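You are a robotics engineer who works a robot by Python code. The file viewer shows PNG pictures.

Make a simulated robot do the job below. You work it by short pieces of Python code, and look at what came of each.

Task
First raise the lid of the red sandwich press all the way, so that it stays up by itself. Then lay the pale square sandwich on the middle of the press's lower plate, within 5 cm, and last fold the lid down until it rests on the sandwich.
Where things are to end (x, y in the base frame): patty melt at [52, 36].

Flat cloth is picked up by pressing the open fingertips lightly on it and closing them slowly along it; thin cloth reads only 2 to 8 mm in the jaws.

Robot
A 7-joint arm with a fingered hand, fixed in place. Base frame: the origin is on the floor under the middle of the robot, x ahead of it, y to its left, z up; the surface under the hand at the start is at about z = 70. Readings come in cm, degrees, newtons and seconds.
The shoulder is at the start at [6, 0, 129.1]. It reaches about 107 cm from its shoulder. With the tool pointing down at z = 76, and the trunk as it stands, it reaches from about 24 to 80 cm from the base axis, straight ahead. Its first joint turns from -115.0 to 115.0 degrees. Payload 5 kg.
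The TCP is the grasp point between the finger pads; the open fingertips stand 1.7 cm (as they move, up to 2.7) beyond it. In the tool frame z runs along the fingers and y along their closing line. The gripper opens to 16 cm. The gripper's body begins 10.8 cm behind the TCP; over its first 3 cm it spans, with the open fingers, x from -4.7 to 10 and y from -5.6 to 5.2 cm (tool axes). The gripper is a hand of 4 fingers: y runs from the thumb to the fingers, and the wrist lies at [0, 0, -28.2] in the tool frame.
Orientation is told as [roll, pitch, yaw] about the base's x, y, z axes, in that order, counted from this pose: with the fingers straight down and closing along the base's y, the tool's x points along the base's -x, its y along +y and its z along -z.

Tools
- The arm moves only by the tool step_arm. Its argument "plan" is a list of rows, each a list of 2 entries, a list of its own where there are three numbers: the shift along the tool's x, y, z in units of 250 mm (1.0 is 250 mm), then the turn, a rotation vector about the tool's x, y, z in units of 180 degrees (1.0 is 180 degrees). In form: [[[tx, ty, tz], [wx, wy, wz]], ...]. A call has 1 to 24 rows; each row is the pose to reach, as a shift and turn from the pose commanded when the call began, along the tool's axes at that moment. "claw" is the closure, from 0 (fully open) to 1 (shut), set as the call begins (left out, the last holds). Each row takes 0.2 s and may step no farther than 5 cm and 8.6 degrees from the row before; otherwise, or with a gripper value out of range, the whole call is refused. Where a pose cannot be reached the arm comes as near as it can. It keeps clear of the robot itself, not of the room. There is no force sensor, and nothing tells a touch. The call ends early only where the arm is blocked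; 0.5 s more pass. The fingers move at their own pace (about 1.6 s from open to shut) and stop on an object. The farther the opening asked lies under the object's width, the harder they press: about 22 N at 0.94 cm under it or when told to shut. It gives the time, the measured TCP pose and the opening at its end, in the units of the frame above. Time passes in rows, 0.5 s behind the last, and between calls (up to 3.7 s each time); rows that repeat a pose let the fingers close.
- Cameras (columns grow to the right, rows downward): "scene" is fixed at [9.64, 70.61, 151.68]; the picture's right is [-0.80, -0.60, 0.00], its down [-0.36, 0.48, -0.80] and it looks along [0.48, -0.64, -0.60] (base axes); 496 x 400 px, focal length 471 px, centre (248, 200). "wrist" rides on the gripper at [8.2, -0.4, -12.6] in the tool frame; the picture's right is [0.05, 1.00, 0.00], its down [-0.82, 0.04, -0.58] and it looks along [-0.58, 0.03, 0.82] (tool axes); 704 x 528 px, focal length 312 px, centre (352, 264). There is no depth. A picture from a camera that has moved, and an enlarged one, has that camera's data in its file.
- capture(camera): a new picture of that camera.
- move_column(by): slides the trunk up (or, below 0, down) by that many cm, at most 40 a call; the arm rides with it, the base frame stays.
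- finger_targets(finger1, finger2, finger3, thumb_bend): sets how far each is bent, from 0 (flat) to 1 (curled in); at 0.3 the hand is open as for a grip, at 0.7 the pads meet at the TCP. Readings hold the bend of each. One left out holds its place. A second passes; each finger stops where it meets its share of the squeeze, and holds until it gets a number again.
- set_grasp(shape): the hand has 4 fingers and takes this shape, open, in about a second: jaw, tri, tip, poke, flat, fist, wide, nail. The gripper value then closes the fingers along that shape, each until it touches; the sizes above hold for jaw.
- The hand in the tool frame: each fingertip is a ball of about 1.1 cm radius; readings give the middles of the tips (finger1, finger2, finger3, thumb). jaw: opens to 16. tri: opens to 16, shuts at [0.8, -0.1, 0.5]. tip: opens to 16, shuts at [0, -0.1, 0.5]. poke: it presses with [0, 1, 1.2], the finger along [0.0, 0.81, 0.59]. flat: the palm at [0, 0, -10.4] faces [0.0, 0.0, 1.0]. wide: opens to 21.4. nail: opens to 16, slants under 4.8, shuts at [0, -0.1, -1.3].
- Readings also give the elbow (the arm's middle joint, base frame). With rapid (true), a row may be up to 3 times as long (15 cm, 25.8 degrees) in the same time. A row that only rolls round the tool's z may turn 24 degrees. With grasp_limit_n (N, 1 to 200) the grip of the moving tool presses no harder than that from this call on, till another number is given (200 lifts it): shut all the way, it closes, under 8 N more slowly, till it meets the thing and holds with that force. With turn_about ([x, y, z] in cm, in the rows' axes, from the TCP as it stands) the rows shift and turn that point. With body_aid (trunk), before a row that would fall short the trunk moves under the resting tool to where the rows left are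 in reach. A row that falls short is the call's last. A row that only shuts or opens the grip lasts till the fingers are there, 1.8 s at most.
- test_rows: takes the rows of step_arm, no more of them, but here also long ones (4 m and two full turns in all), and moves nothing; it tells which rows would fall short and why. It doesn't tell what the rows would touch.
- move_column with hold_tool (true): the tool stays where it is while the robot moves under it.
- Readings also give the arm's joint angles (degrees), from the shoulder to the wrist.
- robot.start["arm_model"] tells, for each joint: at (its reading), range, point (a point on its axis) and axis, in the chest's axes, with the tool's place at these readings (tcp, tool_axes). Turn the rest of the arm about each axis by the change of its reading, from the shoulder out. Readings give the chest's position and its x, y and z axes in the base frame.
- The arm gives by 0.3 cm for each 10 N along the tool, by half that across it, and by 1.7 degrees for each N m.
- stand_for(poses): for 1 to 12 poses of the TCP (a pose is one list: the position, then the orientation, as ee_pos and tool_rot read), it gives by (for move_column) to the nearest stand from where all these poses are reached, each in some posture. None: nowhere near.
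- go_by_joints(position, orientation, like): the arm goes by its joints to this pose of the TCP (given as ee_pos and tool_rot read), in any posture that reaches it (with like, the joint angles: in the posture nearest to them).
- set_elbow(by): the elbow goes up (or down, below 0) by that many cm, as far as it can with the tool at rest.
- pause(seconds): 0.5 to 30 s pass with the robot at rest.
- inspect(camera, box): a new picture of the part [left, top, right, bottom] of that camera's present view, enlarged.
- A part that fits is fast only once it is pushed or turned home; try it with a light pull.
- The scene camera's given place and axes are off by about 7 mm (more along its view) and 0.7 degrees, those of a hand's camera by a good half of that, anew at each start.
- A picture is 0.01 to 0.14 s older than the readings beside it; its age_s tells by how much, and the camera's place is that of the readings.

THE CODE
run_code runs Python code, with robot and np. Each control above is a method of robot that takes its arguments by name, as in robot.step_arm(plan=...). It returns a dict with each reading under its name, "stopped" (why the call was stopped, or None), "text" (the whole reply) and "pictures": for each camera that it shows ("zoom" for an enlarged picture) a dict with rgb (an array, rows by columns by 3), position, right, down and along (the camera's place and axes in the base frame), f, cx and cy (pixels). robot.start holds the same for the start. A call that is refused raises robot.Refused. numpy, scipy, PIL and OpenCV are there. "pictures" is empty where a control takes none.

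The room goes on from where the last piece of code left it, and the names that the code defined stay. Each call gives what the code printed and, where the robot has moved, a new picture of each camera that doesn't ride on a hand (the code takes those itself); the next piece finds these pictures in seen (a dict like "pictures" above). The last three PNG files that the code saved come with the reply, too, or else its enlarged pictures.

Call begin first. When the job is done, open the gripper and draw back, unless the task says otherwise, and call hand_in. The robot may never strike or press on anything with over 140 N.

Request:
begin()

```text
The code runs in /workdir/runs/start0.
t: 0.0
ee_pos: [53.04, 24.62, 129.57]
tool_rot: [0.1, 0.0, 0.0]
width: 15.99
shape: jaw
bend: [0.3, 0.3, 0.3, 0.3]
fingertips: [[3.04, 9.03, 0.77], [0.02, 9.02, 0.67], [-2.99, 9.01, 0.75], [0.02, -9.14, 0.35]]
joint angles: [-13.9, 16.3, 16.8, 90.9, -30.4, 87.4, -84.1]
elbow: [20.02, 4.83, 165.16]
trunk travel left (down, up): [-90.0, 9.0]
chest position: [0.06, 0.01, 129.03]
chest axes: [[1.0, 0.0004, 0.0], [-0.0004, 1.0, -0.0001], [0.0, 0.0001, 1.0]]
at 0 s; pictures: scene
```

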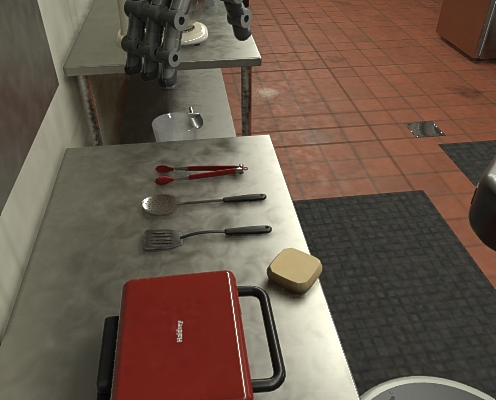

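```python
import json
from PIL import Image
s=robot.start
for k,v in s.items():
    if k not in('pictures',): print(k, v)
print({k:{a:b for a,b in v.items() if a!='rgb'} for k,v in s['pictures'].items()})
w=robot.capture(camera='wrist')
print(w['text'])
p=w['pictures']['wrist']
print({a:b for a,b in p.items() if a!='rgb'})
Image.fromarray(p['rgb']).save('w0.png')
Image.fromarray(s['pictures']['scene']['rgb']).resize((1488,1200),Image.LANCZOS).save('s0.png')
```

```text
stopped None
text t: 0.0
ee_pos: [53.04, 24.62, 129.57]
tool_rot: [0.1, 0.0, 0.0]
width: 15.99
shape: jaw
bend: [0.3, 0.3, 0.3, 0.3]
fingertips: [[3.04, 9.03, 0.77], [0.02, 9.02, 0.67], [-2.99, 9.01, 0.75], [0.02, -9.14, 0.35]]
joint angles: [-13.9, 16.3, 16.8, 90.9, -30.4, 87.4, -84.1]
elbow: [20.02, 4.83, 165.16]
trunk travel left (down, up): [-90.0, 9.0]
chest position: [0.06, 0.01, 129.03]
chest axes: [[1.0, 0.0004, 0.0], [-0.0004, 1.0, -0.0001], [0.0, 0.0001, 1.0]]
t 0.0
ee_pos [53.04, 24.62, 129.57]
tool_rot [0.1, 0.0, 0.0]
width 15.99
shape jaw
bend [0.3, 0.3, 0.3, 0.3]
fingertips [[3.04, 9.03, 0.77], [0.02, 9.02, 0.67], [-2.99, 9.01, 0.75], [0.02, -9.14, 0.35]]
joint angles [-13.9, 16.3, 16.8, 90.9, -30.4, 87.4, -84.1]
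elbow [20.02, 4.83, 165.16]
trunk travel left (down, up) [-90.0, 9.0]
chest position [0.06, 0.01, 129.03]
chest axes [[1.0, 0.0004, 0.0], [-0.0004, 1.0, -0.0001], [0.0, 0.0001, 1.0]]
arm_model {'at': [-13.9, 16.33, 16.77, 90.86, -30.38, 87.41, -84.11], 'range': [[-112.0, 112.0], [-18.0, 155.0], [-147.0, 147.0], [2.0, 147.0], [-164.0, 164.0], [-164.0, 164.0], [-172.0, 172.0]], 'point': [[5.99, -0.02, -9.99], [5.99, -0.02, 0.01], [9.16, 0.76, 11.15], [19.8, 4.57, 36.07], [31.23, 11.15, 36.28], [53.11, 24.51, 28.7], [53.11, 24.52, 21.7]], 'axis': [[0.0, 0.0001, -1.0], [-0.2402, 0.9707, 0.0001], [0.2729, 0.0674, 0.9597], [-0.4988, 0.8629, 0.0812], [0.8184, 0.4998, -0.2835], [-0.0882, 0.8618, -0.4995], [0.0002, 0.0008, -1.0]], 'slides': [False, False, False, False, False, False, False], 'tcp': [53.11, 24.53, 0.53], 'tool_axes': [[-1.0, 0.0007, -0.0002], [0.0007, 1.0, 0.0008], [0.0002, 0.0008, -1.0]]}
{'scene': {'position': array([  9.64,  70.61, 151.68]), 'right': array([-0.7964, -0.6047,  0.    ]), 'down': array([-0.3648,  0.4805, -0.7975]), 'along': array([ 0.4823, -0.6352, -0.6033]), 'f': 471.1, 'cx': 248.0, 'cy': 200.0, 'age_s': 0.065}, 'wrist': {'position': array([ 44.95,  24.1 , 142.17]), 'right': array([-5.140e-02,  9.987e-01,  7.000e-04]), 'down': array([0.8152, 0.0415, 0.5777]), 'along': array([ 0.5769,  0.0302, -0.8163]), 'f': 311.8, 'cx': 352.0, 'cy': 264.0, 'age_s': 0.045}}
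taken
{'position': array([ 44.95,  24.1 , 142.17]), 'right': array([-5.140e-02,  9.987e-01,  7.000e-04]), 'down': array([0.8152, 0.0415, 0.5777]), 'along': array([ 0.5769,  0.0302, -0.8163]), 'f': 311.8, 'cx': 352.0, 'cy': 264.0, 'age_s': 0.045}
at 0 s; pictures: w0.png, s0.png
```

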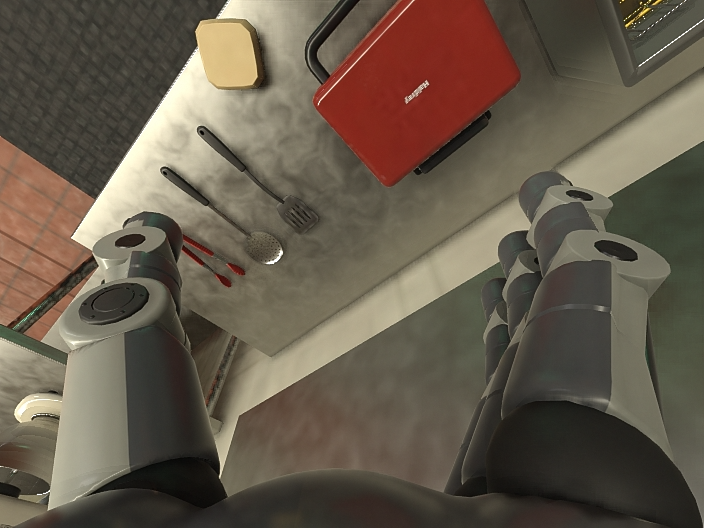

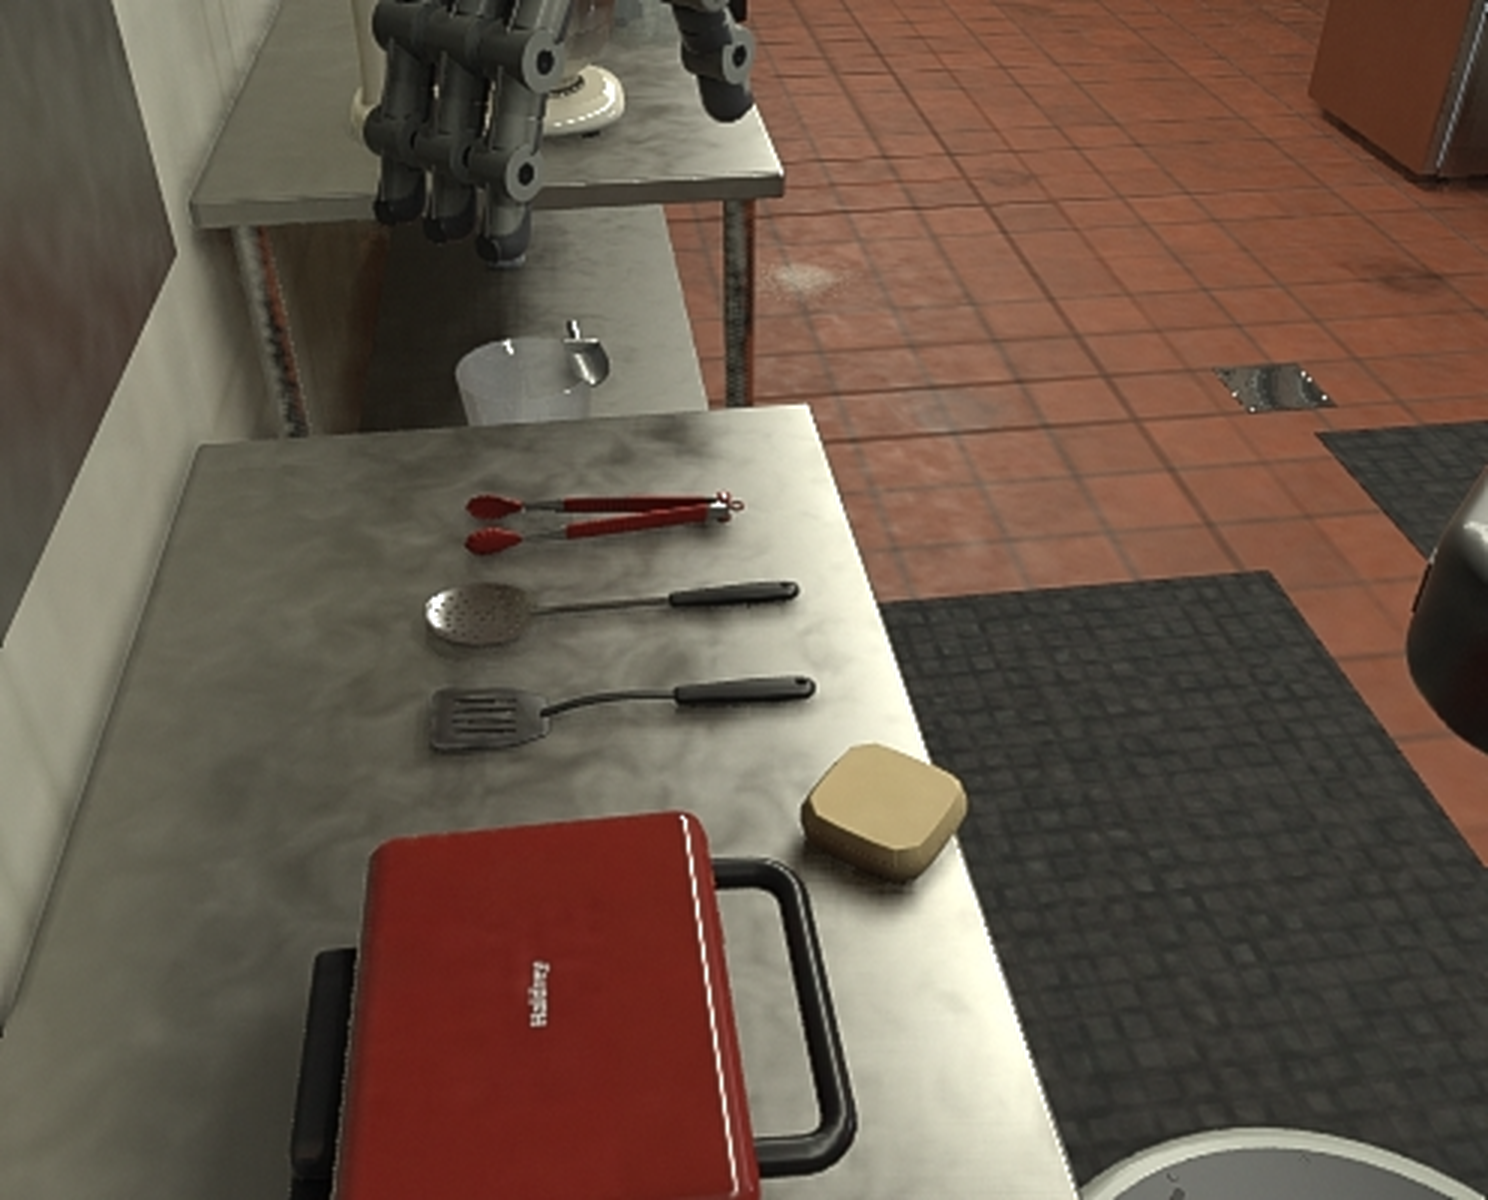

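```python
from scipy.spatial.transform import Rotation as Rot, Slerp
import cv2
R0=np.diag([-1.,1,-1])
def rpy2R(r): return Rot.from_euler('xyz',r,degrees=True).as_matrix()@R0
def R2rpy(R): return Rot.from_matrix(R@R0.T).as_euler('xyz',degrees=True)
def ray(p,u,v):
    d=np.array(p['along'])+np.array(p['right'])*(u-p['cx'])/p['f']+np.array(p['down'])*(v-p['cy'])/p['f']
    return np.array(p['position'],float),d/np.linalg.norm(d)
def atz(p,u,v,z):
    o,d=ray(p,u,v); return o+d*(z-o[2])/d[2]
def proj(p,X):
    X=np.array(X,float)-p['position']; z=X@p['along']
    return np.array([p['cx']+p['f']*(X@p['right'])/z,p['cy']+p['f']*(X@p['down'])/z]).T
def tri(*obs):
    A=np.zeros((3,3));b=np.zeros(3);rs=[]
    for p,u,v in obs:
        o,d=ray(p,u,v);M=np.eye(3)-np.outer(d,d);A+=M;b+=M@o;rs.append((M,o))
    X=np.linalg.solve(A,b)
    return X.round(2),[round(float(np.linalg.norm(M@(X-o))),2) for M,o in rs]
np.set_printoptions(precision=2,suppress=True)
S0=s['pictures']['scene'];W0=p
print('table corner front',tri((S0,807/3,405/3),(W0,71,238)))
print('table corner back',tri((S0,198/3,446/3),(W0,272,357)))
print('logo',tri((S0,540/3,993/3),(W0,417,92)))
print('sandwich top',tri((S0,884/3,797/3),(W0,226,54)))
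print('spat hole',tri((S0,803/3,684/3),(W0,201,129)))
print('lid corner',tri((S0,695/3,815/3),(W0,313,101)))
print('lid corner back',tri((S0,375/3,845/3),(W0,388,186)))
for u,v in [(807,405),(930,760),(1070,1180),(198,446),(0,1030)]: print(atz(S0,u/3,v/3,70))
```

```text
table corner front (array([ 89.7 , -46.5 ,  72.32]), [0.12, 0.12])
table corner back (array([136.12,   1.01,  72.35]), [0.56, 0.56])
logo (array([51.26, 35.61, 82.15]), [0.18, 0.18])
sandwich top (array([48.02,  1.47, 73.38]), [0.39, 0.39])
spat hole (array([61.43, -6.49, 72.51]), [0.3, 0.3])
lid corner (array([53.67, 17.87, 81.21]), [0.19, 0.19])
lid corner back (array([68.71, 32.97, 81.17]), [0.51, 0.51])
[ 91.96 -50.01  70.  ]
[49.23 -7.16 70.  ]
[22.71 19.92 70.  ]
[140.88  -1.19  70.  ]
[85.97 54.13 70.  ]
at 0 s; pictures: none, as the robot has not moved
```

```python
st={'p':np.array(s['ee_pos']),'R':rpy2R(s['tool_rot']),'last':s}
def sync(r):
    st['p']=np.array(r['ee_pos'],float);st['R']=rpy2R(r['tool_rot']);st['last']=r
def show(r):
    print({k:r.get(k) for k in('t','ee_pos','tool_rot','width','bend','joint angles','elbow','stopped')}, 'chest z',r['chest position'][2])
def rows_from(poses):
    p0,Rr=st['p'],st['R']
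    return [[list(map(float,Rr.T@(p-p0)/25)),list(map(float,Rot.from_matrix(Rr.T@R).as_rotvec()/np.pi))] for p,R in poses]
def interp(p0,Ra,p1,Rb,dl=3.,da=6.):
    p0=np.array(p0,float);p1=np.array(p1,float)
    rv=Rot.from_matrix(Ra.T@Rb).as_rotvec()
    n=max(1,int(np.ceil(max(np.linalg.norm(p1-p0)/dl,np.degrees(np.linalg.norm(rv))/da))))
    return [(p0+(p1-p0)*i/n,Ra@Rot.from_rotvec(rv*i/n).as_matrix()) for i in range(1,n+1)]
def follow(poses,quiet=False,**kw):
    r=None
    for i in range(0,len(poses),24):
        ch=poses[i:i+24]
        r=robot.step_arm(plan=rows_from(ch),**kw)
        st['last']=r
        err=np.linalg.norm(np.array(r['ee_pos'])-ch[-1][0])
        if r['stopped']:
            print('STOPPED',r['text']);sync(r);return r
        st['p'],st['R']=ch[-1][0].copy(),ch[-1][1].copy()
        if err>1.0:
            print('ERR',err,r['text']);return r
    if not quiet: show(r);print('err',np.array(r['ee_pos'])-st['p'],np.degrees(Rot.from_matrix(rpy2R(r['tool_rot'])@st['R'].T).as_rotvec()))
    return r
def goto(p,R=None,dl=3.,da=6.,**kw):
    if R is None:R=st['R']
    return follow(interp(st['p'],st['R'],p,R,dl,da),**kw)
def test(poses):
    r=robot.test_rows(plan=rows_from(poses));print(r['text']);return r
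def cap(name=None,cam='wrist'):
    p=robot.capture(camera=cam)['pictures'][cam]
    if name: Image.fromarray(p['rgb']).save(name+'.png')
    return p
def zoom(cam,box,name=None):
    p=robot.inspect(camera=cam,box=box)['pictures']['zoom']
    if name: Image.fromarray(p['rgb']).save(name+'.png')
    return p
Rv=rpy2R([0,30,0]);print(Rv)
print(test([(np.array([40,20,120.]),Rv)]).keys())
```

```text
[[-0.87  0.   -0.5 ]
 [ 0.    1.    0.  ]
 [ 0.5   0.   -0.87]]
every row is in reach
fingertips at the last pose, as now bent (base frame): [[37.1, 28.9, 120.9], [39.7, 28.9, 119.4], [42.3, 28.9, 117.9], [39.9, 10.7, 119.7]]
dict_keys(['stopped', 'text', 'every row is in reach', 'fingertips at the last pose, as now bent (base frame)', 'pictures'])
at 0 s; pictures: scene
```

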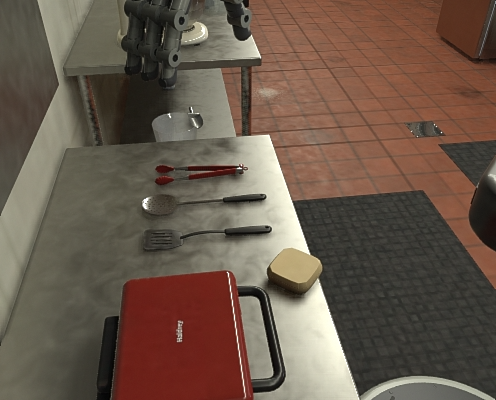

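```python
r=goto([42,22,112],rpy2R([0,25,0]))
W1=cap('w1')
```

```text
{'t': 1.9, 'ee_pos': [41.99, 21.81, 112.0], 'tool_rot': [0.1, 24.9, 0.2], 'width': 15.99, 'bend': [0.3, 0.3, 0.3, 0.3], 'joint angles': [-10.0, 28.5, 17.9, 105.8, -20.4, 81.9, -87.8], 'elbow': [27.13, 4.89, 160.89], 'stopped': None} chest z 129.04
err [-0.01 -0.19  0.  ] [ 0.09 -0.1   0.16]
at 2 s; pictures: scene, w1.png
```

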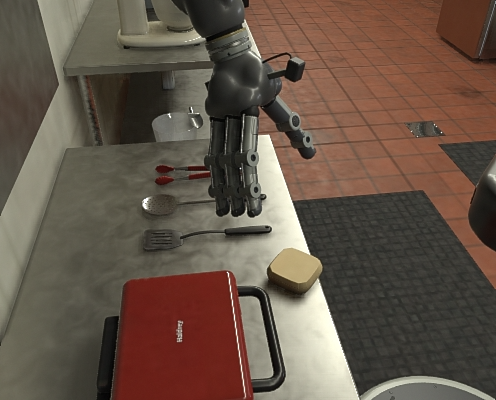

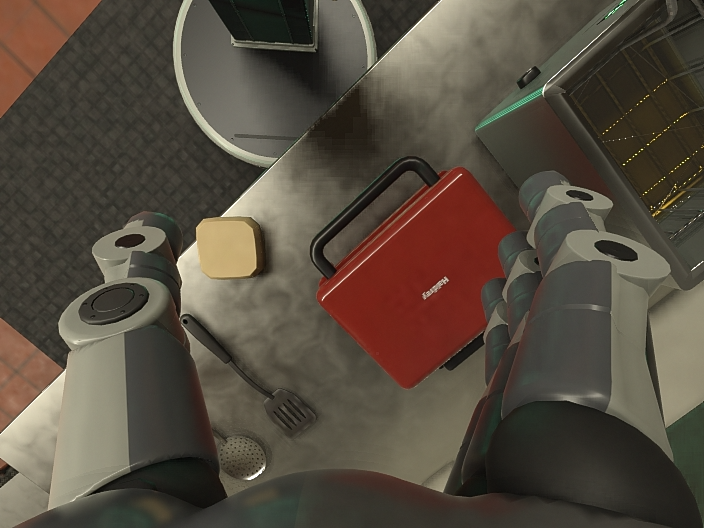

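```python
Z1=zoom('wrist',[290,130,560,400],'z1')
Z2=zoom('scene',[80,230,340,400],'z2')
Z3=zoom('wrist',[170,190,290,310],'z3')
for z in(Z1,Z2,Z3):print(z['rgb'].shape,{a:b for a,b in z.items() if a!='rgb'})
```

```text
(528, 704, 3) {'position': array([ 39.93,  21.31, 126.77]), 'right': array([-0.05,  1.  ,  0.02]), 'down': array([0.98, 0.04, 0.18]), 'along': array([ 0.18,  0.03, -0.98]), 'f': 609.8, 'cx': 209.2, 'cy': 262.0, 'age_s': 0.038}
(400, 496, 3) {'position': array([  9.64,  70.61, 151.68]), 'right': array([-0.8, -0.6,  0. ]), 'down': array([-0.36,  0.48, -0.8 ]), 'along': array([ 0.48, -0.64, -0.6 ]), 'f': 898.6, 'cx': 320.5, 'cy': 18.5, 'age_s': 0.091}
(528, 704, 3) {'position': array([ 39.93,  21.31, 126.77]), 'right': array([-0.05,  1.  ,  0.02]), 'down': array([0.98, 0.04, 0.18]), 'along': array([ 0.18,  0.03, -0.98]), 'f': 1372.1, 'cx': 888.8, 'cy': 325.6, 'age_s': 0.038}
at 2 s; pictures: z1.png, z2.png, z3.png
```

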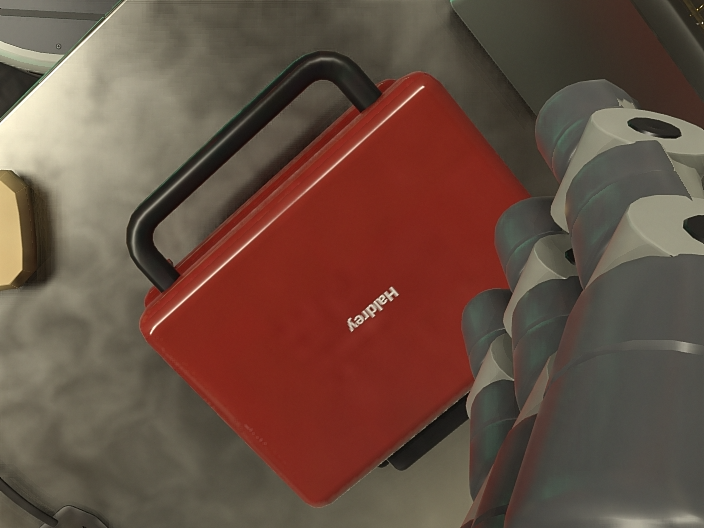

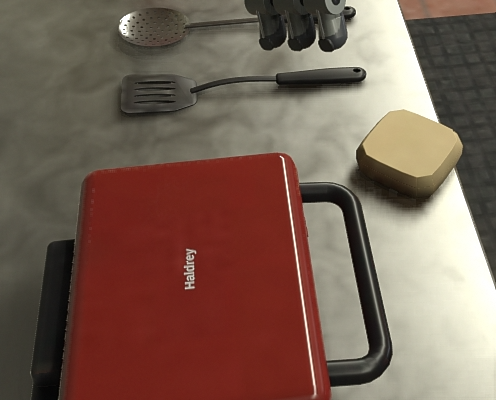

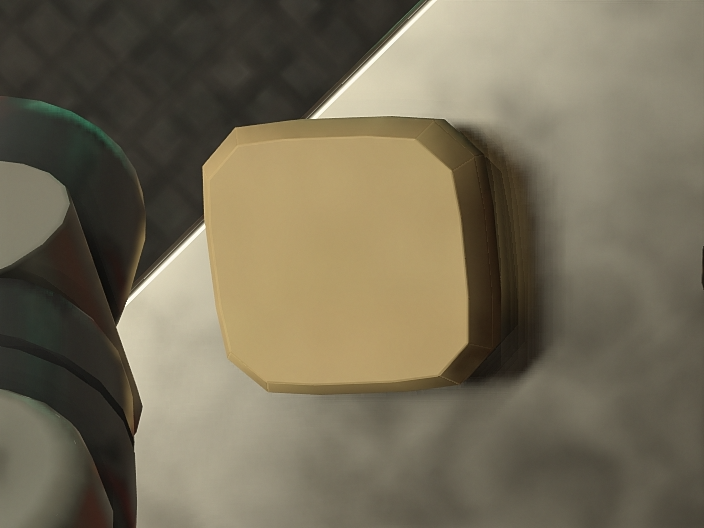

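```python
print('logo',tri((Z1,373,310),(Z2,190,269),(W0,417,92)))
print('handle root R',tri((Z1,168,281),(Z2,302,192)))
print('handle root L',tri((Z1,370,101),(Z2,330,372)))
print('handle corner R',tri((Z1,140,228),(Z2,346,197)))
print('handle corner L',tri((Z1,321,63),(Z2,378,365)))
print('hinge end',tri((Z1,402,468),(Z2,49,243)))
for n,a,b in[('s1',(418,139),(416,177)),('s2',(453,170),(396,174))]:
    print(n,tri((Z3,*a),(Z2,*b)))
for z in(73,74,75):
    print(z,[atz(Z3,u,v,z) for u,v in[(245,141),(418,139),(453,170),(468,345),(440,376),(268,383),(229,354),(210,178)]])
    print(z,[atz(Z2,u,v,z) for u,v in[(390,111),(408,110),(450,129),(456,141),(430,173),(413,176),(366,155),(364,142)]])
```

```text
logo (array([51.3 , 35.59, 81.93]), [0.12, 0.27, 0.17])
handle root R (array([50.45, 19.78, 79.15]), [0.21, 0.21])
handle root L (array([35.68, 34.65, 78.98]), [0.16, 0.16])
handle corner R (array([46.32, 17.45, 79.12]), [0.24, 0.24])
handle corner L (array([32.99, 30.91, 77.9 ]), [0.23, 0.23])
hinge end (array([66.28, 40.49, 78.99]), [0.47, 0.47])
s1 (array([43.92,  5.39, 73.58]), [0.97, 0.97])
s2 (array([45.19,  7.25, 74.85]), [1.29, 1.29])
73 [array([43.59, -2.01, 73.  ]), array([43.19,  4.59, 73.  ]), array([44.32,  5.92, 73.  ]), array([51.21,  6.46, 73.  ]), array([52.52,  5.34, 73.  ]), array([53.11, -1.43, 73.  ]), array([52.  , -2.92, 73.  ]), array([45.07, -3.39, 73.  ])]
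73 [array([53.62, -2.  , 73.  ]), array([51.89, -3.55, 73.  ]), array([45.84, -3.79, 73.  ]), array([44.17, -2.42, 73.  ]), array([43.91,  4.06, 73.  ]), array([45.26,  5.68, 73.  ]), array([51.62,  6.22, 73.  ]), array([53.08,  4.56, 73.  ])]
74 [array([43.52, -1.57, 74.  ]), array([43.13,  4.9 , 74.  ]), array([44.24,  6.2 , 74.  ]), array([51.01,  6.73, 74.  ]), array([52.29,  5.64, 74.  ]), array([52.86, -1.01, 74.  ]), array([51.77, -2.47, 74.  ]), array([44.98, -2.93, 74.  ])]
74 [array([53.07, -1.08, 74.  ]), array([51.36, -2.6 , 74.  ]), array([45.38, -2.85, 74.  ]), array([43.73, -1.49, 74.  ]), array([43.48,  4.91, 74.  ]), array([44.8,  6.5, 74. ]), array([51.09,  7.04, 74.  ]), array([52.53,  5.4 , 74.  ])]
75 [array([43.45, -1.14, 75.  ]), array([43.07,  5.21, 75.  ]), array([44.16,  6.49, 75.  ]), array([50.8 ,  7.01, 75.  ]), array([52.05,  5.94, 75.  ]), array([52.62, -0.58, 75.  ]), array([51.55, -2.01, 75.  ]), array([44.88, -2.47, 75.  ])]
75 [array([52.51, -0.15, 75.  ]), array([50.82, -1.66, 75.  ]), array([44.92, -1.9 , 75.  ]), array([43.29, -0.56, 75.  ]), array([43.04,  5.75, 75.  ]), array([44.35,  7.33, 75.  ]), array([50.56,  7.86, 75.  ]), array([51.98,  6.24, 75.  ])]
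at 2 s; pictures: none, as the robot has not moved
```

```python
am=s['arm_model']
AT=np.array(am['at']);PT=np.array(am['point']);AX=np.array(am['axis']);AX/=np.linalg.norm(AX,axis=1)[:,None]
RNG=np.array(am['range'])
def fk(q,cz=129.03):
    R=np.eye(3);t=np.zeros(3);pts=[]
    for i in range(7):
        pts.append(R@PT[i]+t)
        Ri=Rot.from_rotvec(AX[i]*np.radians(q[i]-AT[i])).as_matrix()
        t=t+R@(PT[i]-Ri@PT[i]);R=R@Ri
    off=np.array([0.06,0.01,cz])
    return R@np.array(am['tcp'])+t+off, R@np.array(am['tool_axes']).T, np.array(pts)+off
print(fk(r['joint angles'])[:2])
from scipy.optimize import least_squares
def ik(p,R,q0,cz=129.03):
    q0=np.clip(np.array(q0,float),RNG[:,0]+.1,RNG[:,1]-.1)
    def f(q):
        P,Rq,_=fk(q,cz);return np.r_[P-p,30*Rot.from_matrix(Rq@R.T).as_rotvec(),0.003*(q-q0)]
    o=least_squares(f,q0,bounds=(RNG[:,0],RNG[:,1]));return o.x,np.linalg.norm(o.fun[:6])
CAMP=np.array([8.2,-0.4,-12.6])
def campose(p,R): return p+R@CAMP, R@np.array([-0.58,0.03,0.82])
for rp in([0,0,90],[20,0,80],[30,10,70],[40,10,60],[45,20,45]):
    R=rpy2R(rp);pp=np.array([72,14,88.])
    q,e=ik(pp,R,r['joint angles']);print(rp,campose(pp,R),q,round(e,2))
```

```text
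(array([ 42.13,  21.86, 111.96]), array([[-0.91, -0.  , -0.42],
       [-0.  ,  1.  ,  0.  ],
       [ 0.42,  0.  , -0.91]]))
[0, 0, 90] (array([ 72.4,   5.8, 100.6]), array([-0.03,  0.58, -0.82])) [   1.19   68.29   22.99   69.4   -44.17   55.92 -166.52] 0.0
[20, 0, 80] (array([75.19,  5.11, 99.7 ]), array([-0.2 ,  0.62, -0.76])) [  10.21   90.79   62.43   43.81  -89.5   100.89 -172.  ] 2.01
[30, 10, 70] (array([76.12,  5.89, 99.97]), array([-0.26,  0.57, -0.79])) [   3.32   93.63   58.23   29.54  -89.54  115.14 -172.  ] 4.62
[40, 10, 60] (array([76.06,  4.22, 98.68]), array([-0.24,  0.68, -0.7 ])) [   4.56   97.66   63.57   21.93  -89.27  123.26 -172.  ] 6.18
[45, 20, 45] (array([75.14,  4.14, 98.91]), array([-0.17,  0.68, -0.72])) [  -1.5    97.89   11.5    11.64  -35.48  130.92 -169.39] 7.18
at 2 s; pictures: none, as the robot has not moved
```

```python
CA=np.array([-0.58,0.03,0.82]);CA/=np.linalg.norm(CA)
def lookR(cam,tgt,spin):
    d=np.array(tgt,float)-cam;d/=np.linalg.norm(d)
    rot,_=Rot.align_vectors([d],[R0@CA])
    R=Rot.from_rotvec(d*np.radians(spin)).as_matrix()@rot.as_matrix()@R0
    return np.array(cam)-R@CAMP,R
q0=r['joint angles']
for cam in([68,10,98],[62,8,96]):
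  for spin in range(-180,180,30):
    pp,R=lookR(np.array(cam,float),[58,36,77],spin)
    for cz in(129,110):
        q,e=ik(pp,R,q0,cz)
        if e<0.1:print(cam,spin,cz,pp,R2rpy(R),q)
```

```text
[68, 10, 98] -180 129 [64.23 21.42 88.97] [-58.91  17.8  169.89] [  5.53  67.36   4.29 100.24  81.86  63.13 -24.23]
[68, 10, 98] -180 110 [64.23 21.42 88.97] [-58.91  17.8  169.89] [  0.33  41.61  -1.72 112.13  74.84  66.33  -8.07]
[68, 10, 98] -150 129 [64.23 21.23 88.74] [-43.74  -0.81 153.85] [  13.25   61.49   20.39  104.9   -80.42  -26.5  -152.34]
[68, 10, 98] -150 110 [64.23 21.23 88.74] [-43.74  -0.81 153.85] [   7.63   35.12   14.16  112.36  -98.27  -36.29 -115.26]
[68, 10, 98] -90 129 [63.84 20.88 88.49] [  0.99 -17.65 107.89] [  24.78   82.01   61.2    82.94  -76.25   64.1  -172.  ]
[68, 10, 98] -60 129 [63.55 20.81 88.54] [ 24.74 -11.25  83.54] [  13.53   86.84   58.04   58.93  -70.54   91.36 -172.  ]
[68, 10, 98] -60 110 [63.55 20.81 88.54] [ 24.74 -11.25  83.54] [  18.59   74.86   71.     64.4   -77.56  109.09 -172.  ]
[68, 10, 98] 60 110 [63.29 21.36 89.35] [75.41 68.74 24.25] [  10.93   88.67   34.06   36.02  -24.42  143.87 -110.07]
[68, 10, 98] 90 129 [63.54 21.52 89.42] [ -60.42   86.55 -129.45] [ 10.4  109.84  28.95  22.78  -4.3  128.11 -83.58]
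[68, 10, 98] 90 110 [63.54 21.52 89.42] [ -60.42   86.55 -129.45] [ 17.21  77.17  24.51  63.21  11.21 115.43 -79.48]
[68, 10, 98] 120 129 [63.83 21.59 89.37] [ -78.39   62.89 -165.49] [ 18.05  91.96  19.58  62.97  29.84  94.31 -60.6 ]
[68, 10, 98] 120 110 [63.83 21.59 89.37] [ -78.39   62.89 -165.49] [ 16.07  64.88  14.11  85.12  38.24  98.73 -60.49]
[68, 10, 98] 150 129 [64.09 21.55 89.2 ] [ -70.23   39.54 -177.32] [ 14.53  78.87  11.18  85.73  58.49  77.39 -45.46]
[68, 10, 98] 150 110 [64.09 21.55 89.2 ] [ -70.23   39.54 -177.32] [  9.41  52.65   4.73 102.21  60.51  84.73 -39.36]
[62, 8, 96] -180 129 [60.78 20.52 87.76] [-67.89  26.58 161.93] [  9.95  73.31   6.05 106.84  89.46  76.61 -52.2 ]
[62, 8, 96] -180 110 [60.78 20.52 87.76] [-67.89  26.58 161.93] [  3.75  44.56  -0.08 123.12  88.03  77.57 -37.95]
[62, 8, 96] -150 129 [60.81 20.35 87.51] [-54.01   5.6  148.87] [   1.9    63.01    4.27  115.02  -38.84  -58.32 -172.  ]
[62, 8, 96] -150 110 [60.81 20.35 87.51] [-54.01   5.6  148.87] [  16.55   36.14   20.86  126.69  -57.14  -39.86 -161.38]
[62, 8, 96] -120 129 [60.69 20.19 87.29] [-35.55 -11.08 130.97] [   4.12   56.72   13.01  113.35  -52.24  -25.57 -149.48]
[62, 8, 96] -120 110 [60.69 20.19 87.29] [-35.55 -11.08 130.97] [  3.63  29.99  13.05 120.52 -95.98 -24.76 -96.99]
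[62, 8, 96] -90 129 [60.45 20.06 87.16] [-11.52 -20.14 107.4 ] [  22.88   66.47   41.73  102.38  -53.74   23.36 -160.32]
[62, 8, 96] -90 110 [60.45 20.06 87.16] [-11.52 -20.14 107.4 ] [  32.1    47.99   56.13  106.94  -41.02   40.47 -172.  ]
[62, 8, 96] -60 129 [60.15 20.02 87.15] [ 14.75 -18.53  81.57] [  15.87   70.2    38.13   84.91  -35.27   51.84 -167.32]
[62, 8, 96] -60 110 [60.15 20.02 87.15] [ 14.75 -18.53  81.57] [  19.03   50.29   42.8    89.68  -29.25   67.05 -172.  ]
[62, 8, 96] -30 129 [59.87 20.06 87.27] [37.26 -6.89 59.53] [   8.65   78.46   30.76   63.43  -27.92   81.89 -166.59]
[62, 8, 96] -30 110 [59.87 20.06 87.27] [37.26 -6.89 59.53] [  11.7    59.15   34.18   71.95  -27.59   94.04 -166.38]
[62, 8, 96] 0 129 [59.7  20.18 87.48] [54.2  11.32 43.2 ] [   4.48   92.03   26.4    38.77  -28.84  113.45 -162.27]
[62, 8, 96] 0 110 [59.7  20.18 87.48] [54.2  11.32 43.2 ] [  10.5    70.07   32.26   57.65  -29.01  116.41 -156.16]
[62, 8, 96] 30 110 [59.66 20.34 87.73] [67.16 33.11 31.21] [  13.69   77.98   33.76   52.89  -24.55  125.95 -138.18]
[62, 8, 96] 60 129 [59.78 20.51 87.95] [78.26 56.72 22.24] [   7.06  111.85   28.43   16.01  -21.62  141.3  -129.19]
[62, 8, 96] 60 110 [59.78 20.51 87.95] [78.26 56.72 22.24] [  19.17   79.37   32.42   60.95   -7.22  118.97 -114.08]
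[62, 8, 96] 90 129 [60.03 20.63 88.08] [93.66 81.11 19.96] [ 19.18 102.99  28.33  47.26   4.97 111.42 -96.61]
[62, 8, 96] 90 110 [60.03 20.63 88.08] [93.66 81.11 19.96] [ 22.71  74.66  25.85  76.71  17.05 106.57 -94.41]
[62, 8, 96] 120 129 [60.32 20.68 88.09] [-91.42  74.05 177.76] [ 23.4   94.33  21.41  70.81  32.89  92.89 -79.33]
[62, 8, 96] 120 110 [60.32 20.68 88.09] [-91.42  74.05 177.76] [ 20.77  66.03  16.18  94.64  42.65  97.84 -80.63]
[62, 8, 96] 150 129 [60.6  20.64 87.97] [-79.29  49.79 171.72] [ 19.52  84.05  13.01  91.17  62.44  83.46 -68.69]
[62, 8, 96] 150 110 [60.6  20.64 87.97] [-79.29  49.79 171.72] [ 13.19  55.71   6.33 111.22  66.82  91.47 -64.58]
at 2 s; pictures: none, as the robot has not moved
```

```python
Rs=rpy2R([16,-18,78])
test([(np.array([58,12,104.]),Rs),(np.array([63,13,90.]),Rs)])
r=goto([58,12,104],Rs)
r=goto([63,13,90],Rs)
W2=cap('w2')
```

```text
every row is in reach
fingertips at the last pose, as now bent (base frame): [[53.7, 11.4, 90.9], [54.3, 14.1, 91.9], [54.9, 16.9, 92.8], [71.8, 11.9, 87.3]]
{'t': 5.4, 'ee_pos': [58.13, 11.85, 104.07], 'tool_rot': [16.0, -17.8, 78.1], 'width': 15.99, 'bend': [0.3, 0.3, 0.3, 0.3], 'joint angles': [30.3, 51.0, 45.8, 96.2, -32.9, 65.0, -172.4], 'elbow': [34.72, -13.53, 151.47], 'stopped': None} chest z 129.2
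err [ 0.13 -0.15  0.07] [-0.2   0.04  0.1 ]
{'t': 7.5, 'ee_pos': [63.08, 12.86, 90.08], 'tool_rot': [15.8, -17.8, 77.8], 'width': 15.99, 'bend': [0.3, 0.3, 0.3, 0.3], 'joint angles': [24.7, 71.3, 43.7, 81.3, -43.6, 61.5, -169.4], 'elbow': [41.36, -13.52, 139.19], 'stopped': None} chest z 129.16
err [ 0.08 -0.14  0.08] [-0.24 -0.14 -0.26]
at 8 s; pictures: scene, w2.png
```

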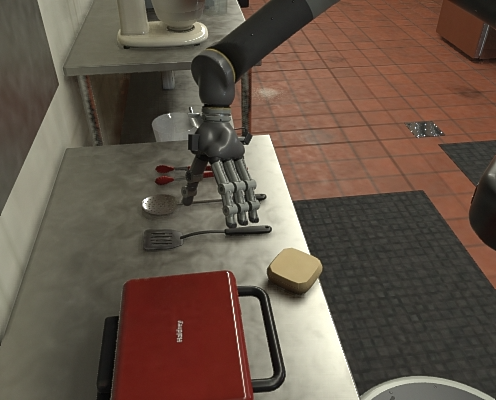

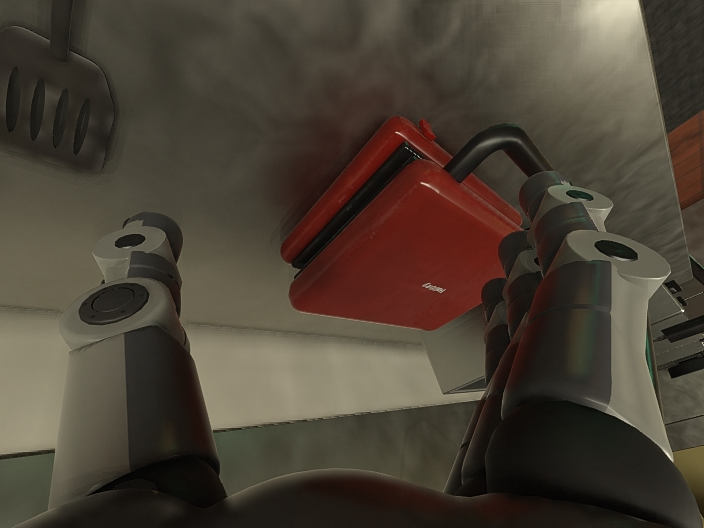

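```python
Z4=zoom('wrist',[260,100,580,340],'z4')
print(W2['position'])
q0=r['joint angles']
for cam in([80,22,98],[82,28,100]):
  for spin in range(-180,180,30):
    pp,R=lookR(np.array(cam,float),[64,42,77],spin)
    for cz in(129,110):
        q,e=ik(pp,R,q0,cz)
        if e<0.1:print(cam,spin,cz,pp,R2rpy(R),q)
```

```text
[64.51  1.   98.87]
[80, 22, 98] -180 129 [73.25 31.33 88.33] [-47.36   6.24 177.26] [  -1.21   74.3    13.77   69.66 -110.38  -46.96 -120.47]
[80, 22, 98] -180 110 [73.25 31.33 88.33] [-47.36   6.24 177.26] [   0.26   53.39   15.29   79.39 -115.78  -52.81 -104.27]
[80, 22, 98] 120 110 [72.93 31.54 88.77] [ -69.88   47.45 -153.5 ] [   9.36   79.52   31.01   50.58 -107.34  -91.53 -142.67]
[80, 22, 98] 150 129 [73.14 31.49 88.57] [ -60.59   25.56 -167.14] [   5.48   86.54   21.56   55.89 -108.41  -66.15 -141.7 ]
[80, 22, 98] 150 110 [73.14 31.49 88.57] [ -60.59   25.56 -167.14] [  10.69   64.6    27.4    72.42 -112.29  -64.65 -132.47]
[82, 28, 100] -180 129 [74.13 34.72 89.09] [-33.7    1.48 179.55] [ -16.8    73.77   -1.9    58.53 -116.57  -54.88  -93.21]
[82, 28, 100] 120 110 [73.84 35.02 89.5 ] [ -57.96   36.03 -144.14] [  -0.39   77.21   22.01   40.91 -108.44  -94.64 -124.95]
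[82, 28, 100] 150 129 [74.04 34.93 89.29] [ -48.15   16.92 -161.24] [  -5.99   82.4    10.96   49.86 -112.43  -66.36 -122.68]
[82, 28, 100] 150 110 [74.04 34.93 89.29] [ -48.15   16.92 -161.24] [  -2.94   61.76   15.28   62.26 -116.95  -70.05 -111.26]
at 8 s; pictures: z4.png
```

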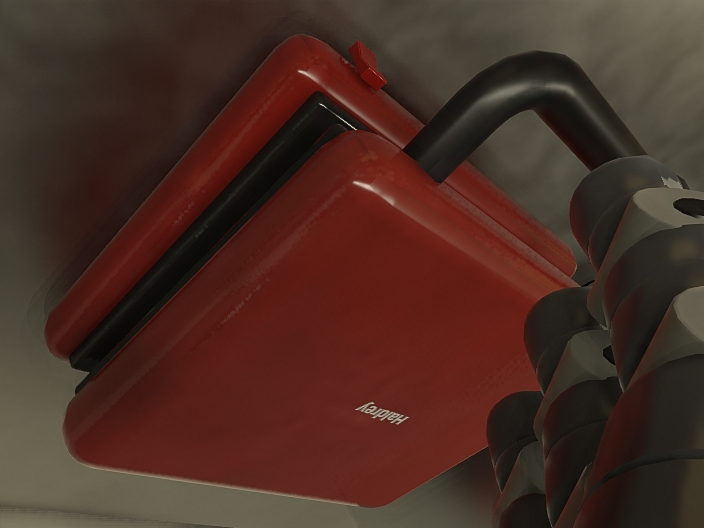

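```python
print('logo',tri((Z1,373,310),(Z2,190,269),(Z4,383,414)))
print('rootR',tri((Z1,168,281),(Z2,302,192),(Z4,424,164)))
print('cornerR',tri((Z1,140,228),(Z2,346,197),(Z4,532,76)))
a=np.radians(44.8);U=np.array([np.cos(a),np.sin(a),0]);L=np.array([-np.sin(a),np.cos(a),0]);EZ=np.array([0,0,1.])
C0=np.array([52,36,0.])
def P(u,l,z): return C0+U*u+L*l+EZ*z
def toP(X): X=np.array(X)-C0;return np.array([X@U,X@L,X[2]])
for X in([50.45,19.78,79.15],[35.68,34.65,78.98],[46.32,17.45,79.12],[32.99,30.91,77.9],[66.28,40.49,78.99],[51.3,35.59,81.93],[53.67,17.87,81.21],[68.71,32.97,81.17]):print(toP(X))
print('bar',[toP(atz(Z1,u,v,79)) for u,v in[(160,199),(222,146),(290,84)]],[toP(atz(Z2,u,v,79)) for u,v in[(356,230),(367,290),(377,340)]])
def RT(t): return rpy2R([t,0,-45.2])
for tilt in(30,45,60):
  q=np.array([-10,28,18,105,-20,82,-88.])
  for th in(0,30,60,90,110):
    t=np.radians(th);pp=P(12-29.5*np.cos(t),0,78+29.5*np.sin(t))
    q,e=ik(pp,RT(tilt),q);print(tilt,th,pp,q,round(e,2),fk(q)[2][3])
```

```text
logo (array([51.67, 35.65, 81.62]), [0.36, 0.12, 0.33])
rootR (array([50.86, 19.87, 78.8 ]), [0.56, 0.22, 0.69])
cornerR (array([46.76, 17.33, 78.29]), [0.54, 0.31, 0.56])
[-12.53 -10.42  79.15]
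[-12.53  10.54  78.98]
[-17.1   -9.16  79.12]
[-17.08   9.78  77.9 ]
[13.3  -6.88 78.99]
[-0.79  0.2  81.93]
[-11.59 -14.04  81.21]
[  9.72 -13.92  81.17]
bar [array([-17.95,  -6.4 ,  79.  ]), array([-17.74,  -0.1 ,  79.  ]), array([-17.73,   6.82,  79.  ])] [array([-17.22,  -4.82,  79.  ]), array([-17.08,   2.49,  79.  ]), array([-17.05,   7.93,  79.  ])]
30 0 [39.58 23.67 78.  ] [  3.46  74.16  25.46 133.39  19.64 -56.37 -34.47] 0.01 [ 44.27  -0.62 136.17]
30 30 [42.39 26.45 92.75] [  1.9   46.39  33.4  141.31  28.44 -37.08 -37.2 ] 0.0 [ 36.39   1.16 153.33]
30 60 [ 50.05  34.06 103.55] [-19.37  28.26  17.8  127.28  33.01  -5.35 -42.74] 0.0 [ 26.06   8.3  161.33]
30 90 [ 60.51  44.46 107.5 ] [-41.32  36.89  -4.53  99.61  19.29  17.19 -32.04] 0.0 [ 26.06  17.17 157.62]
30 110 [ 67.67  51.57 105.72] [-44.46  51.09  -9.    75.96  14.87  28.58 -29.26] 0.0 [ 29.72  22.35 150.3 ]
45 0 [39.58 23.67 78.  ] [ 34.84  97.42  32.78 133.73   3.74 -67.42 -58.68] 0.01 [ 38.4  -19.92 120.75]
45 30 [42.39 26.45 92.75] [ 32.8   77.84  50.52 146.18  26.27 -66.17 -59.23] 0.0 [ 39.93 -18.22 134.73]
45 60 [ 50.05  34.06 103.55] [ 25.61  59.88  65.69 136.26  48.36 -49.63 -66.35] 0.0 [ 38.52 -11.58 147.05]
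45 90 [ 60.51  44.46 107.5 ] [ 10.93  58.8   63.25 111.28  67.09 -38.65 -86.59] 0.0 [ 40.11  -3.   147.56]
45 110 [ 67.67  51.57 105.72] [  -0.12   66.98   59.86   90.27   77.82  -36.3  -103.16] 0.0 [ 42.42   3.48 142.34]
60 0 [39.58 23.67 78.  ] [ 64.57 115.94  28.05 128.73 -27.06 -51.13 -77.97] 0.01 [ 22.01 -29.25 108.98]
60 30 [42.39 26.45 92.75] [ 57.24 105.96  45.5  145.51   1.9  -63.7  -83.9 ] 0.0 [ 28.14 -29.12 115.74]
60 60 [ 50.05  34.06 103.55] [ 40.08  95.93  71.01 140.86  31.32 -69.26 -81.33] 0.0 [ 37.8  -21.84 123.77]
60 90 [ 60.51  44.46 107.5 ] [ 23.27  90.39  79.59 118.48  42.29 -60.65 -86.72] 0.0 [ 43.12 -11.72 128.07]
60 110 [ 67.67  51.57 105.72] [ 11.63  91.43  78.94  98.63  42.85 -51.3  -93.28] 0.0 [ 44.69  -4.   127.32]
at 8 s; pictures: none, as the robot has not moved
```

```python
r=goto([56,12,104],rpy2R([10,-10,70]))
test([(np.array([50,20,104.]),rpy2R([10,0,10])),(P(-17.3,0,97),RT(20))])
r=goto([50,20,104],rpy2R([10,0,10]),da=8)
r=goto(P(-17.3,0,97),RT(20),da=8)
W3=cap('w3')
```

```text
{'t': 9.3, 'ee_pos': [56.17, 12.1, 104.03], 'tool_rot': [9.7, -9.9, 70.0], 'width': 15.99, 'bend': [0.3, 0.3, 0.3, 0.3], 'joint angles': [30.0, 44.5, 47.4, 105.9, -39.2, 55.3, -148.8], 'elbow': [32.51, -12.03, 154.97], 'stopped': None} chest z 129.15
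err [0.17 0.1  0.03] [-0.2  -0.24 -0.05]
every row is in reach
fingertips at the last pose, as now bent (base frame): [[43.8, 31.9, 99.5], [45.9, 29.8, 99.5], [48.1, 27.7, 99.5], [33.8, 17.7, 93.5]]
{'t': 11.9, 'ee_pos': [50.04, 19.87, 104.04], 'tool_rot': [10.0, 0.2, 9.9], 'width': 15.99, 'bend': [0.3, 0.3, 0.3, 0.3], 'joint angles': [10.1, 32.3, 33.9, 117.0, -23.5, 40.1, -80.1], 'elbow': [29.44, -1.88, 160.08], 'stopped': None} chest z 129.15
err [ 0.04 -0.13  0.04] [-0.03  0.2  -0.1 ]
{'t': 14.0, 'ee_pos': [39.7, 23.53, 96.97], 'tool_rot': [20.0, 0.0, -45.5], 'width': 15.99, 'bend': [0.3, 0.3, 0.3, 0.3], 'joint angles': [-18.5, 28.5, 14.3, 143.3, 13.0, -12.3, -21.5], 'elbow': [26.29, 7.68, 161.41], 'stopped': None} chest z 129.16
err [-0.02 -0.28 -0.03] [-0.   0.  -0.3]
at 14 s; pictures: scene, w3.png
```

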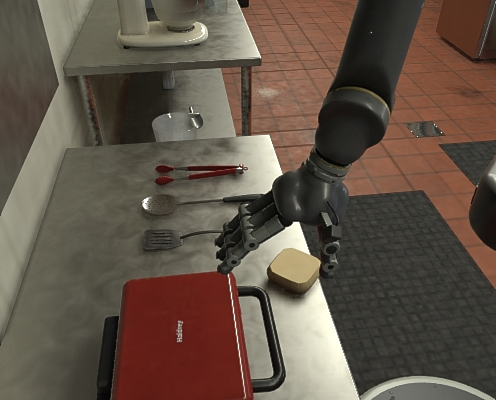

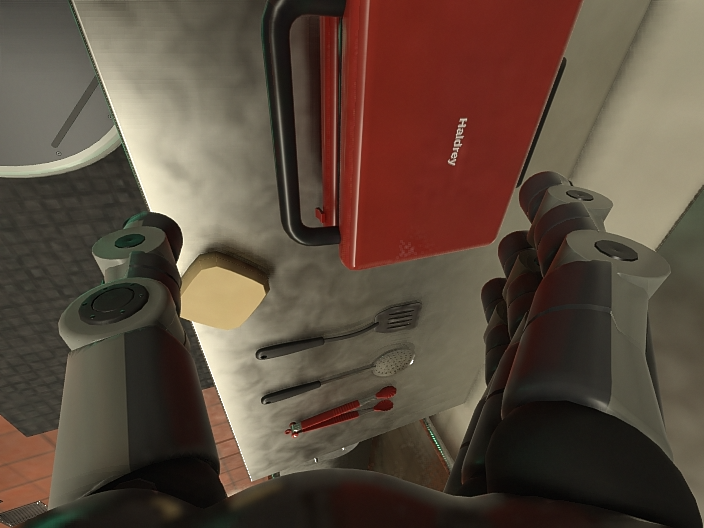

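```python
print('bar', [toP(atz(W3,u,v,78.7)) for u,v in[(277,30),(281,110),(289,200)]])
print('logo',toP(tri((W3,458,141),(Z2,190,269),(Z4,383,414),(Z1,373,310))[0]))
print('rootR',toP(tri((W3,340,236),(Z1,168,281),(Z2,302,192),(Z4,424,164))[0]))
print('rootL',toP(tri((W3,344,5),(Z1,370,101),(Z2,330,372))[0]))
pp=np.array([40,28,108.])
d=S0['position']-pp;d/=np.linalg.norm(d)
y=np.cross([0,0,-1],d);y/=np.linalg.norm(y);z=np.cross(d,y)
Rp=np.c_[d,y,z];print(R2rpy(Rp))
test([(pp,Rp)])
```

```text
bar [array([-17.27,   8.51,  78.7 ]), array([-17.44,   2.98,  78.7 ]), array([-17.33,  -5.35,  78.7 ])]
logo [-0.44  0.13 81.58]
rootR [-12.08 -10.56  78.8 ]
rootL [-12.39  10.47  79.16]
[  0.    39.86 -54.53]
every row is in reach
fingertips at the last pose, as now bent (base frame): [[45.8, 35.3, 109.5], [47.2, 33.4, 107.6], [48.5, 31.6, 105.6], [32.4, 22.8, 107.7]]
at 14 s; pictures: scene
```

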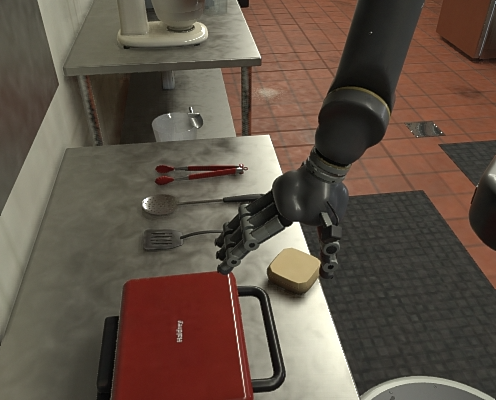

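```python
r=goto(pp,Rp)
def hold(n=1,**kw):
    r=robot.step_arm(plan=[[[0,0,0],[0,0,0]]]*n,**kw);st['last']=r
    print('width',r['width'],'bend',r['bend'],'tips',r['fingertips'],'pos',r['ee_pos'],r['stopped']);return r
ims=[];ZS=[]
c=proj(S0,pp-5*Rp[:,2]);print(c)
box=[int(c[0]-87),int(c[1]-70),int(c[0]+87),int(c[1]+70)]
for cl in(0.5,0.75,1.0):
    r=hold(1,claw=cl,grasp_limit_n=10)
    z=zoom('scene',box);im=z['rgb'].copy();ZS.append(z)
    Rm=rpy2R(r['tool_rot']);pm=np.array(r['ee_pos'])
    for yy in range(-6,7,2):
        for zz in range(-12,3,2):
            u,v=proj(z,pm+Rm@np.array([3,yy,zz]));cv2.circle(im,(int(u),int(v)),2,(255,255,0) if (yy or zz) else (255,0,0),-1)
    ims.append(im)
Image.fromarray(np.hstack(ims)).save('prof.png')
```

```text
{'t': 16.0, 'ee_pos': [40.06, 27.93, 108.11], 'tool_rot': [-0.1, 39.9, -54.6], 'width': 15.99, 'bend': [0.3, 0.3, 0.3, 0.3], 'joint angles': [22.3, 39.0, 46.3, 118.8, 1.8, 52.6, -41.9], 'elbow': [31.56, -7.52, 157.31], 'stopped': None} chest z 129.17
err [ 0.06 -0.07  0.11] [-0.01  0.09 -0.01]
[259.62 188.22]
width 7.91 bend [0.51, 0.51, 0.5, 0.5] tips [[3.04, 4.94, 0.61], [0.08, 4.89, 0.68], [-2.98, 4.99, 0.67], [0.01, -5.3, 0.4]] pos [40.08, 27.95, 108.09] None
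width 3.94 bend [0.6, 0.6, 0.6, 0.6] tips [[2.99, 2.96, 0.58], [-0.08, 3.01, 0.63], [-2.95, 2.99, 0.64], [-0.11, -3.37, 0.49]] pos [40.08, 27.94, 108.09] None
width 0.0 bend [0.72, 0.7, 0.72, 0.7] tips [[2.99, 0.51, 0.51], [0.01, 0.86, 0.67], [-3.03, 0.4, 0.43], [-0.01, -1.0, 0.41]] pos [40.08, 27.94, 108.09] None
at 22 s; pictures: scene, prof.png
```

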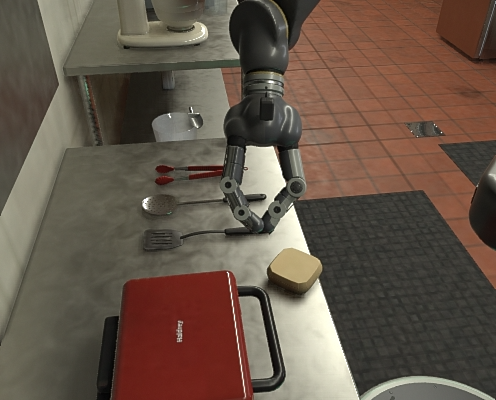

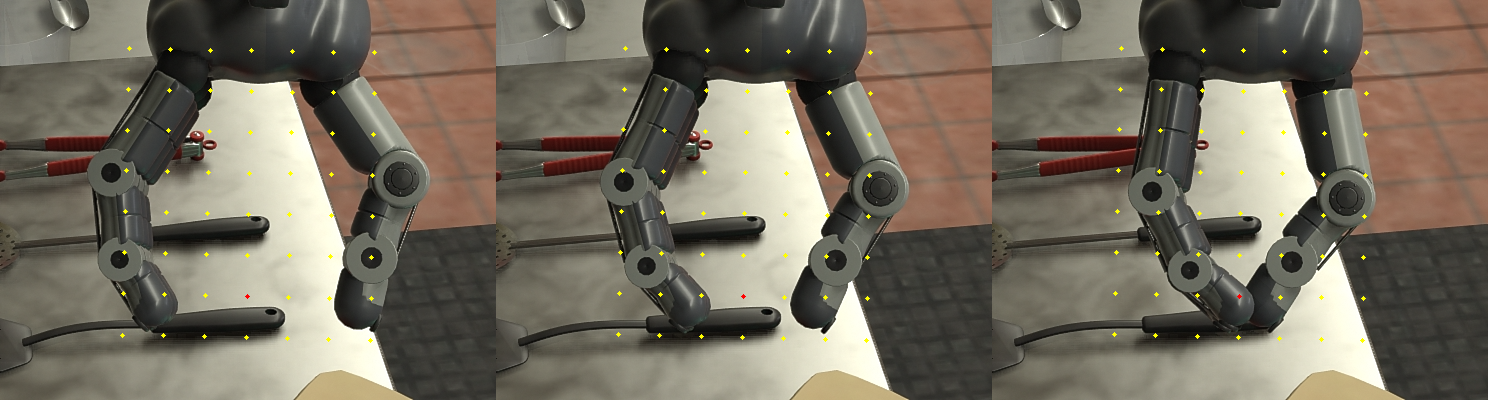

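```python
r=hold(1,claw=0.75)
Z5=zoom('scene',[80,300,204,400],'z5')
print([toP(atz(Z5,u,v,79)) for u,v in[(100,70),(150,66)]])
def tcp_for(bar,t,by=0.,bz=-2.5):
    R=RT(t);return bar-R@np.array([0,by,bz]),R
BAR0=P(-17.3,0,78.8)
pa,Ra=tcp_for(BAR0,40,0,10)
print(pa)
test([(pa,Ra),tcp_for(BAR0,40)])
```

```text
width 4.0 bend [0.6, 0.6, 0.6, 0.6] tips [[3.03, 3.07, 0.58], [-0.03, 2.96, 0.57], [-2.98, 3.01, 0.58], [-0.07, -3.24, 0.39]] pos [40.08, 27.94, 108.09] None
[array([13.85, -7.34, 79.  ]), array([11.49, -7.26, 79.  ])]
[35.16 19.28 86.46]
would fall short: row 1, 2 (row 1: joint 4 at its end (1 is at the shoulder); short by 8.6 cm and 20.0 degrees; another posture of the arm reaches the last pose; with body_aid the robot looks for a place from which the rows are in reach)
fingertips at the last pose, as now bent (base frame): [[40.8, 28.9, 78.4], [42.8, 26.7, 78.4], [45.0, 24.6, 78.4], [39.4, 23.3, 74.5]]
at 23 s; pictures: scene, z5.png
```

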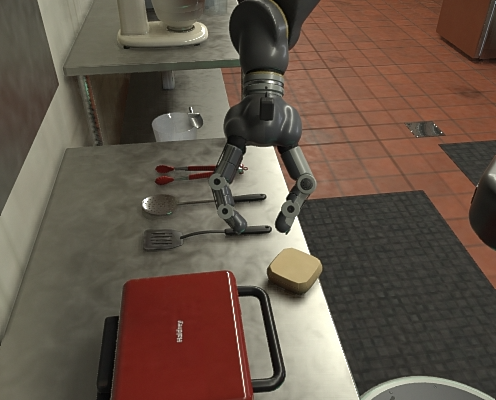

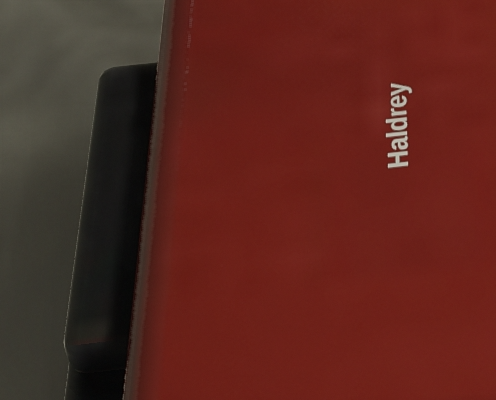

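```python
r=robot.move_column(by=8);sync(r);show(r)
H=np.array([12.3,77.3]) # hinge u,z guess
def barpos(th,H=H):
    d=np.array([-17.3,78.8])-H;t=np.radians(th)
    return P(H[0]+d[0]*np.cos(t)+d[1]*np.sin(t),0,H[1]-d[0]*np.sin(t)+d[1]*np.cos(t))
def tilt(th): return 45-20*th/105
pa,Ra=tcp_for(BAR0,45,0.3,8)
test([(pa+[0,0,12],RT(35)),(pa,Ra),tcp_for(BAR0,45)]+[tcp_for(barpos(th),tilt(th)) for th in range(10,121,10)])
```

```text
{'t': 24.6, 'ee_pos': [40.18, 27.9, 115.97], 'tool_rot': [-0.1, 39.9, -54.8], 'width': 4.0, 'bend': [0.6, 0.6, 0.6, 0.6], 'joint angles': [22.8, 39.0, 46.9, 118.9, 1.4, 52.7, -41.5], 'elbow': [31.63, -7.69, 165.36], 'stopped': None} chest z 136.99
would fall short: row 1, 2 (row 1: joint 4 at its end (1 is at the shoulder); short by 6.9 cm and 17.0 degrees; another posture of the arm reaches the last pose; with body_aid the robot looks for a place from which the rows are in reach)
fingertips at the last pose, as now bent (base frame): [[72.8, 61.1, 100.6], [74.8, 58.9, 100.6], [76.9, 56.8, 100.6], [70.7, 54.8, 98.4]]
at 25 s; pictures: scene
```

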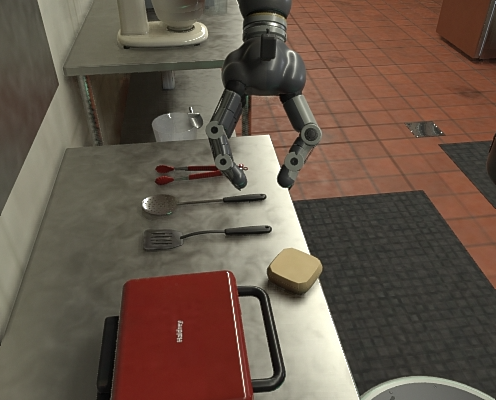

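```python
way=[(P(-15,0,97),RT(10)),(P(-18,0,89),RT(28)),(pa,Ra)]
print(pa,toP(pa))
test(way+[tcp_for(BAR0,45)]+[tcp_for(barpos(th),tilt(th)) for th in range(10,121,10)])
```

```text
[35.56 19.67 84.24] [-23.17   0.    84.24]
every row is in reach
fingertips at the last pose, as now bent (base frame): [[72.8, 61.1, 100.6], [74.8, 58.9, 100.6], [76.9, 56.8, 100.6], [70.7, 54.8, 98.4]]
at 25 s; pictures: scene
```

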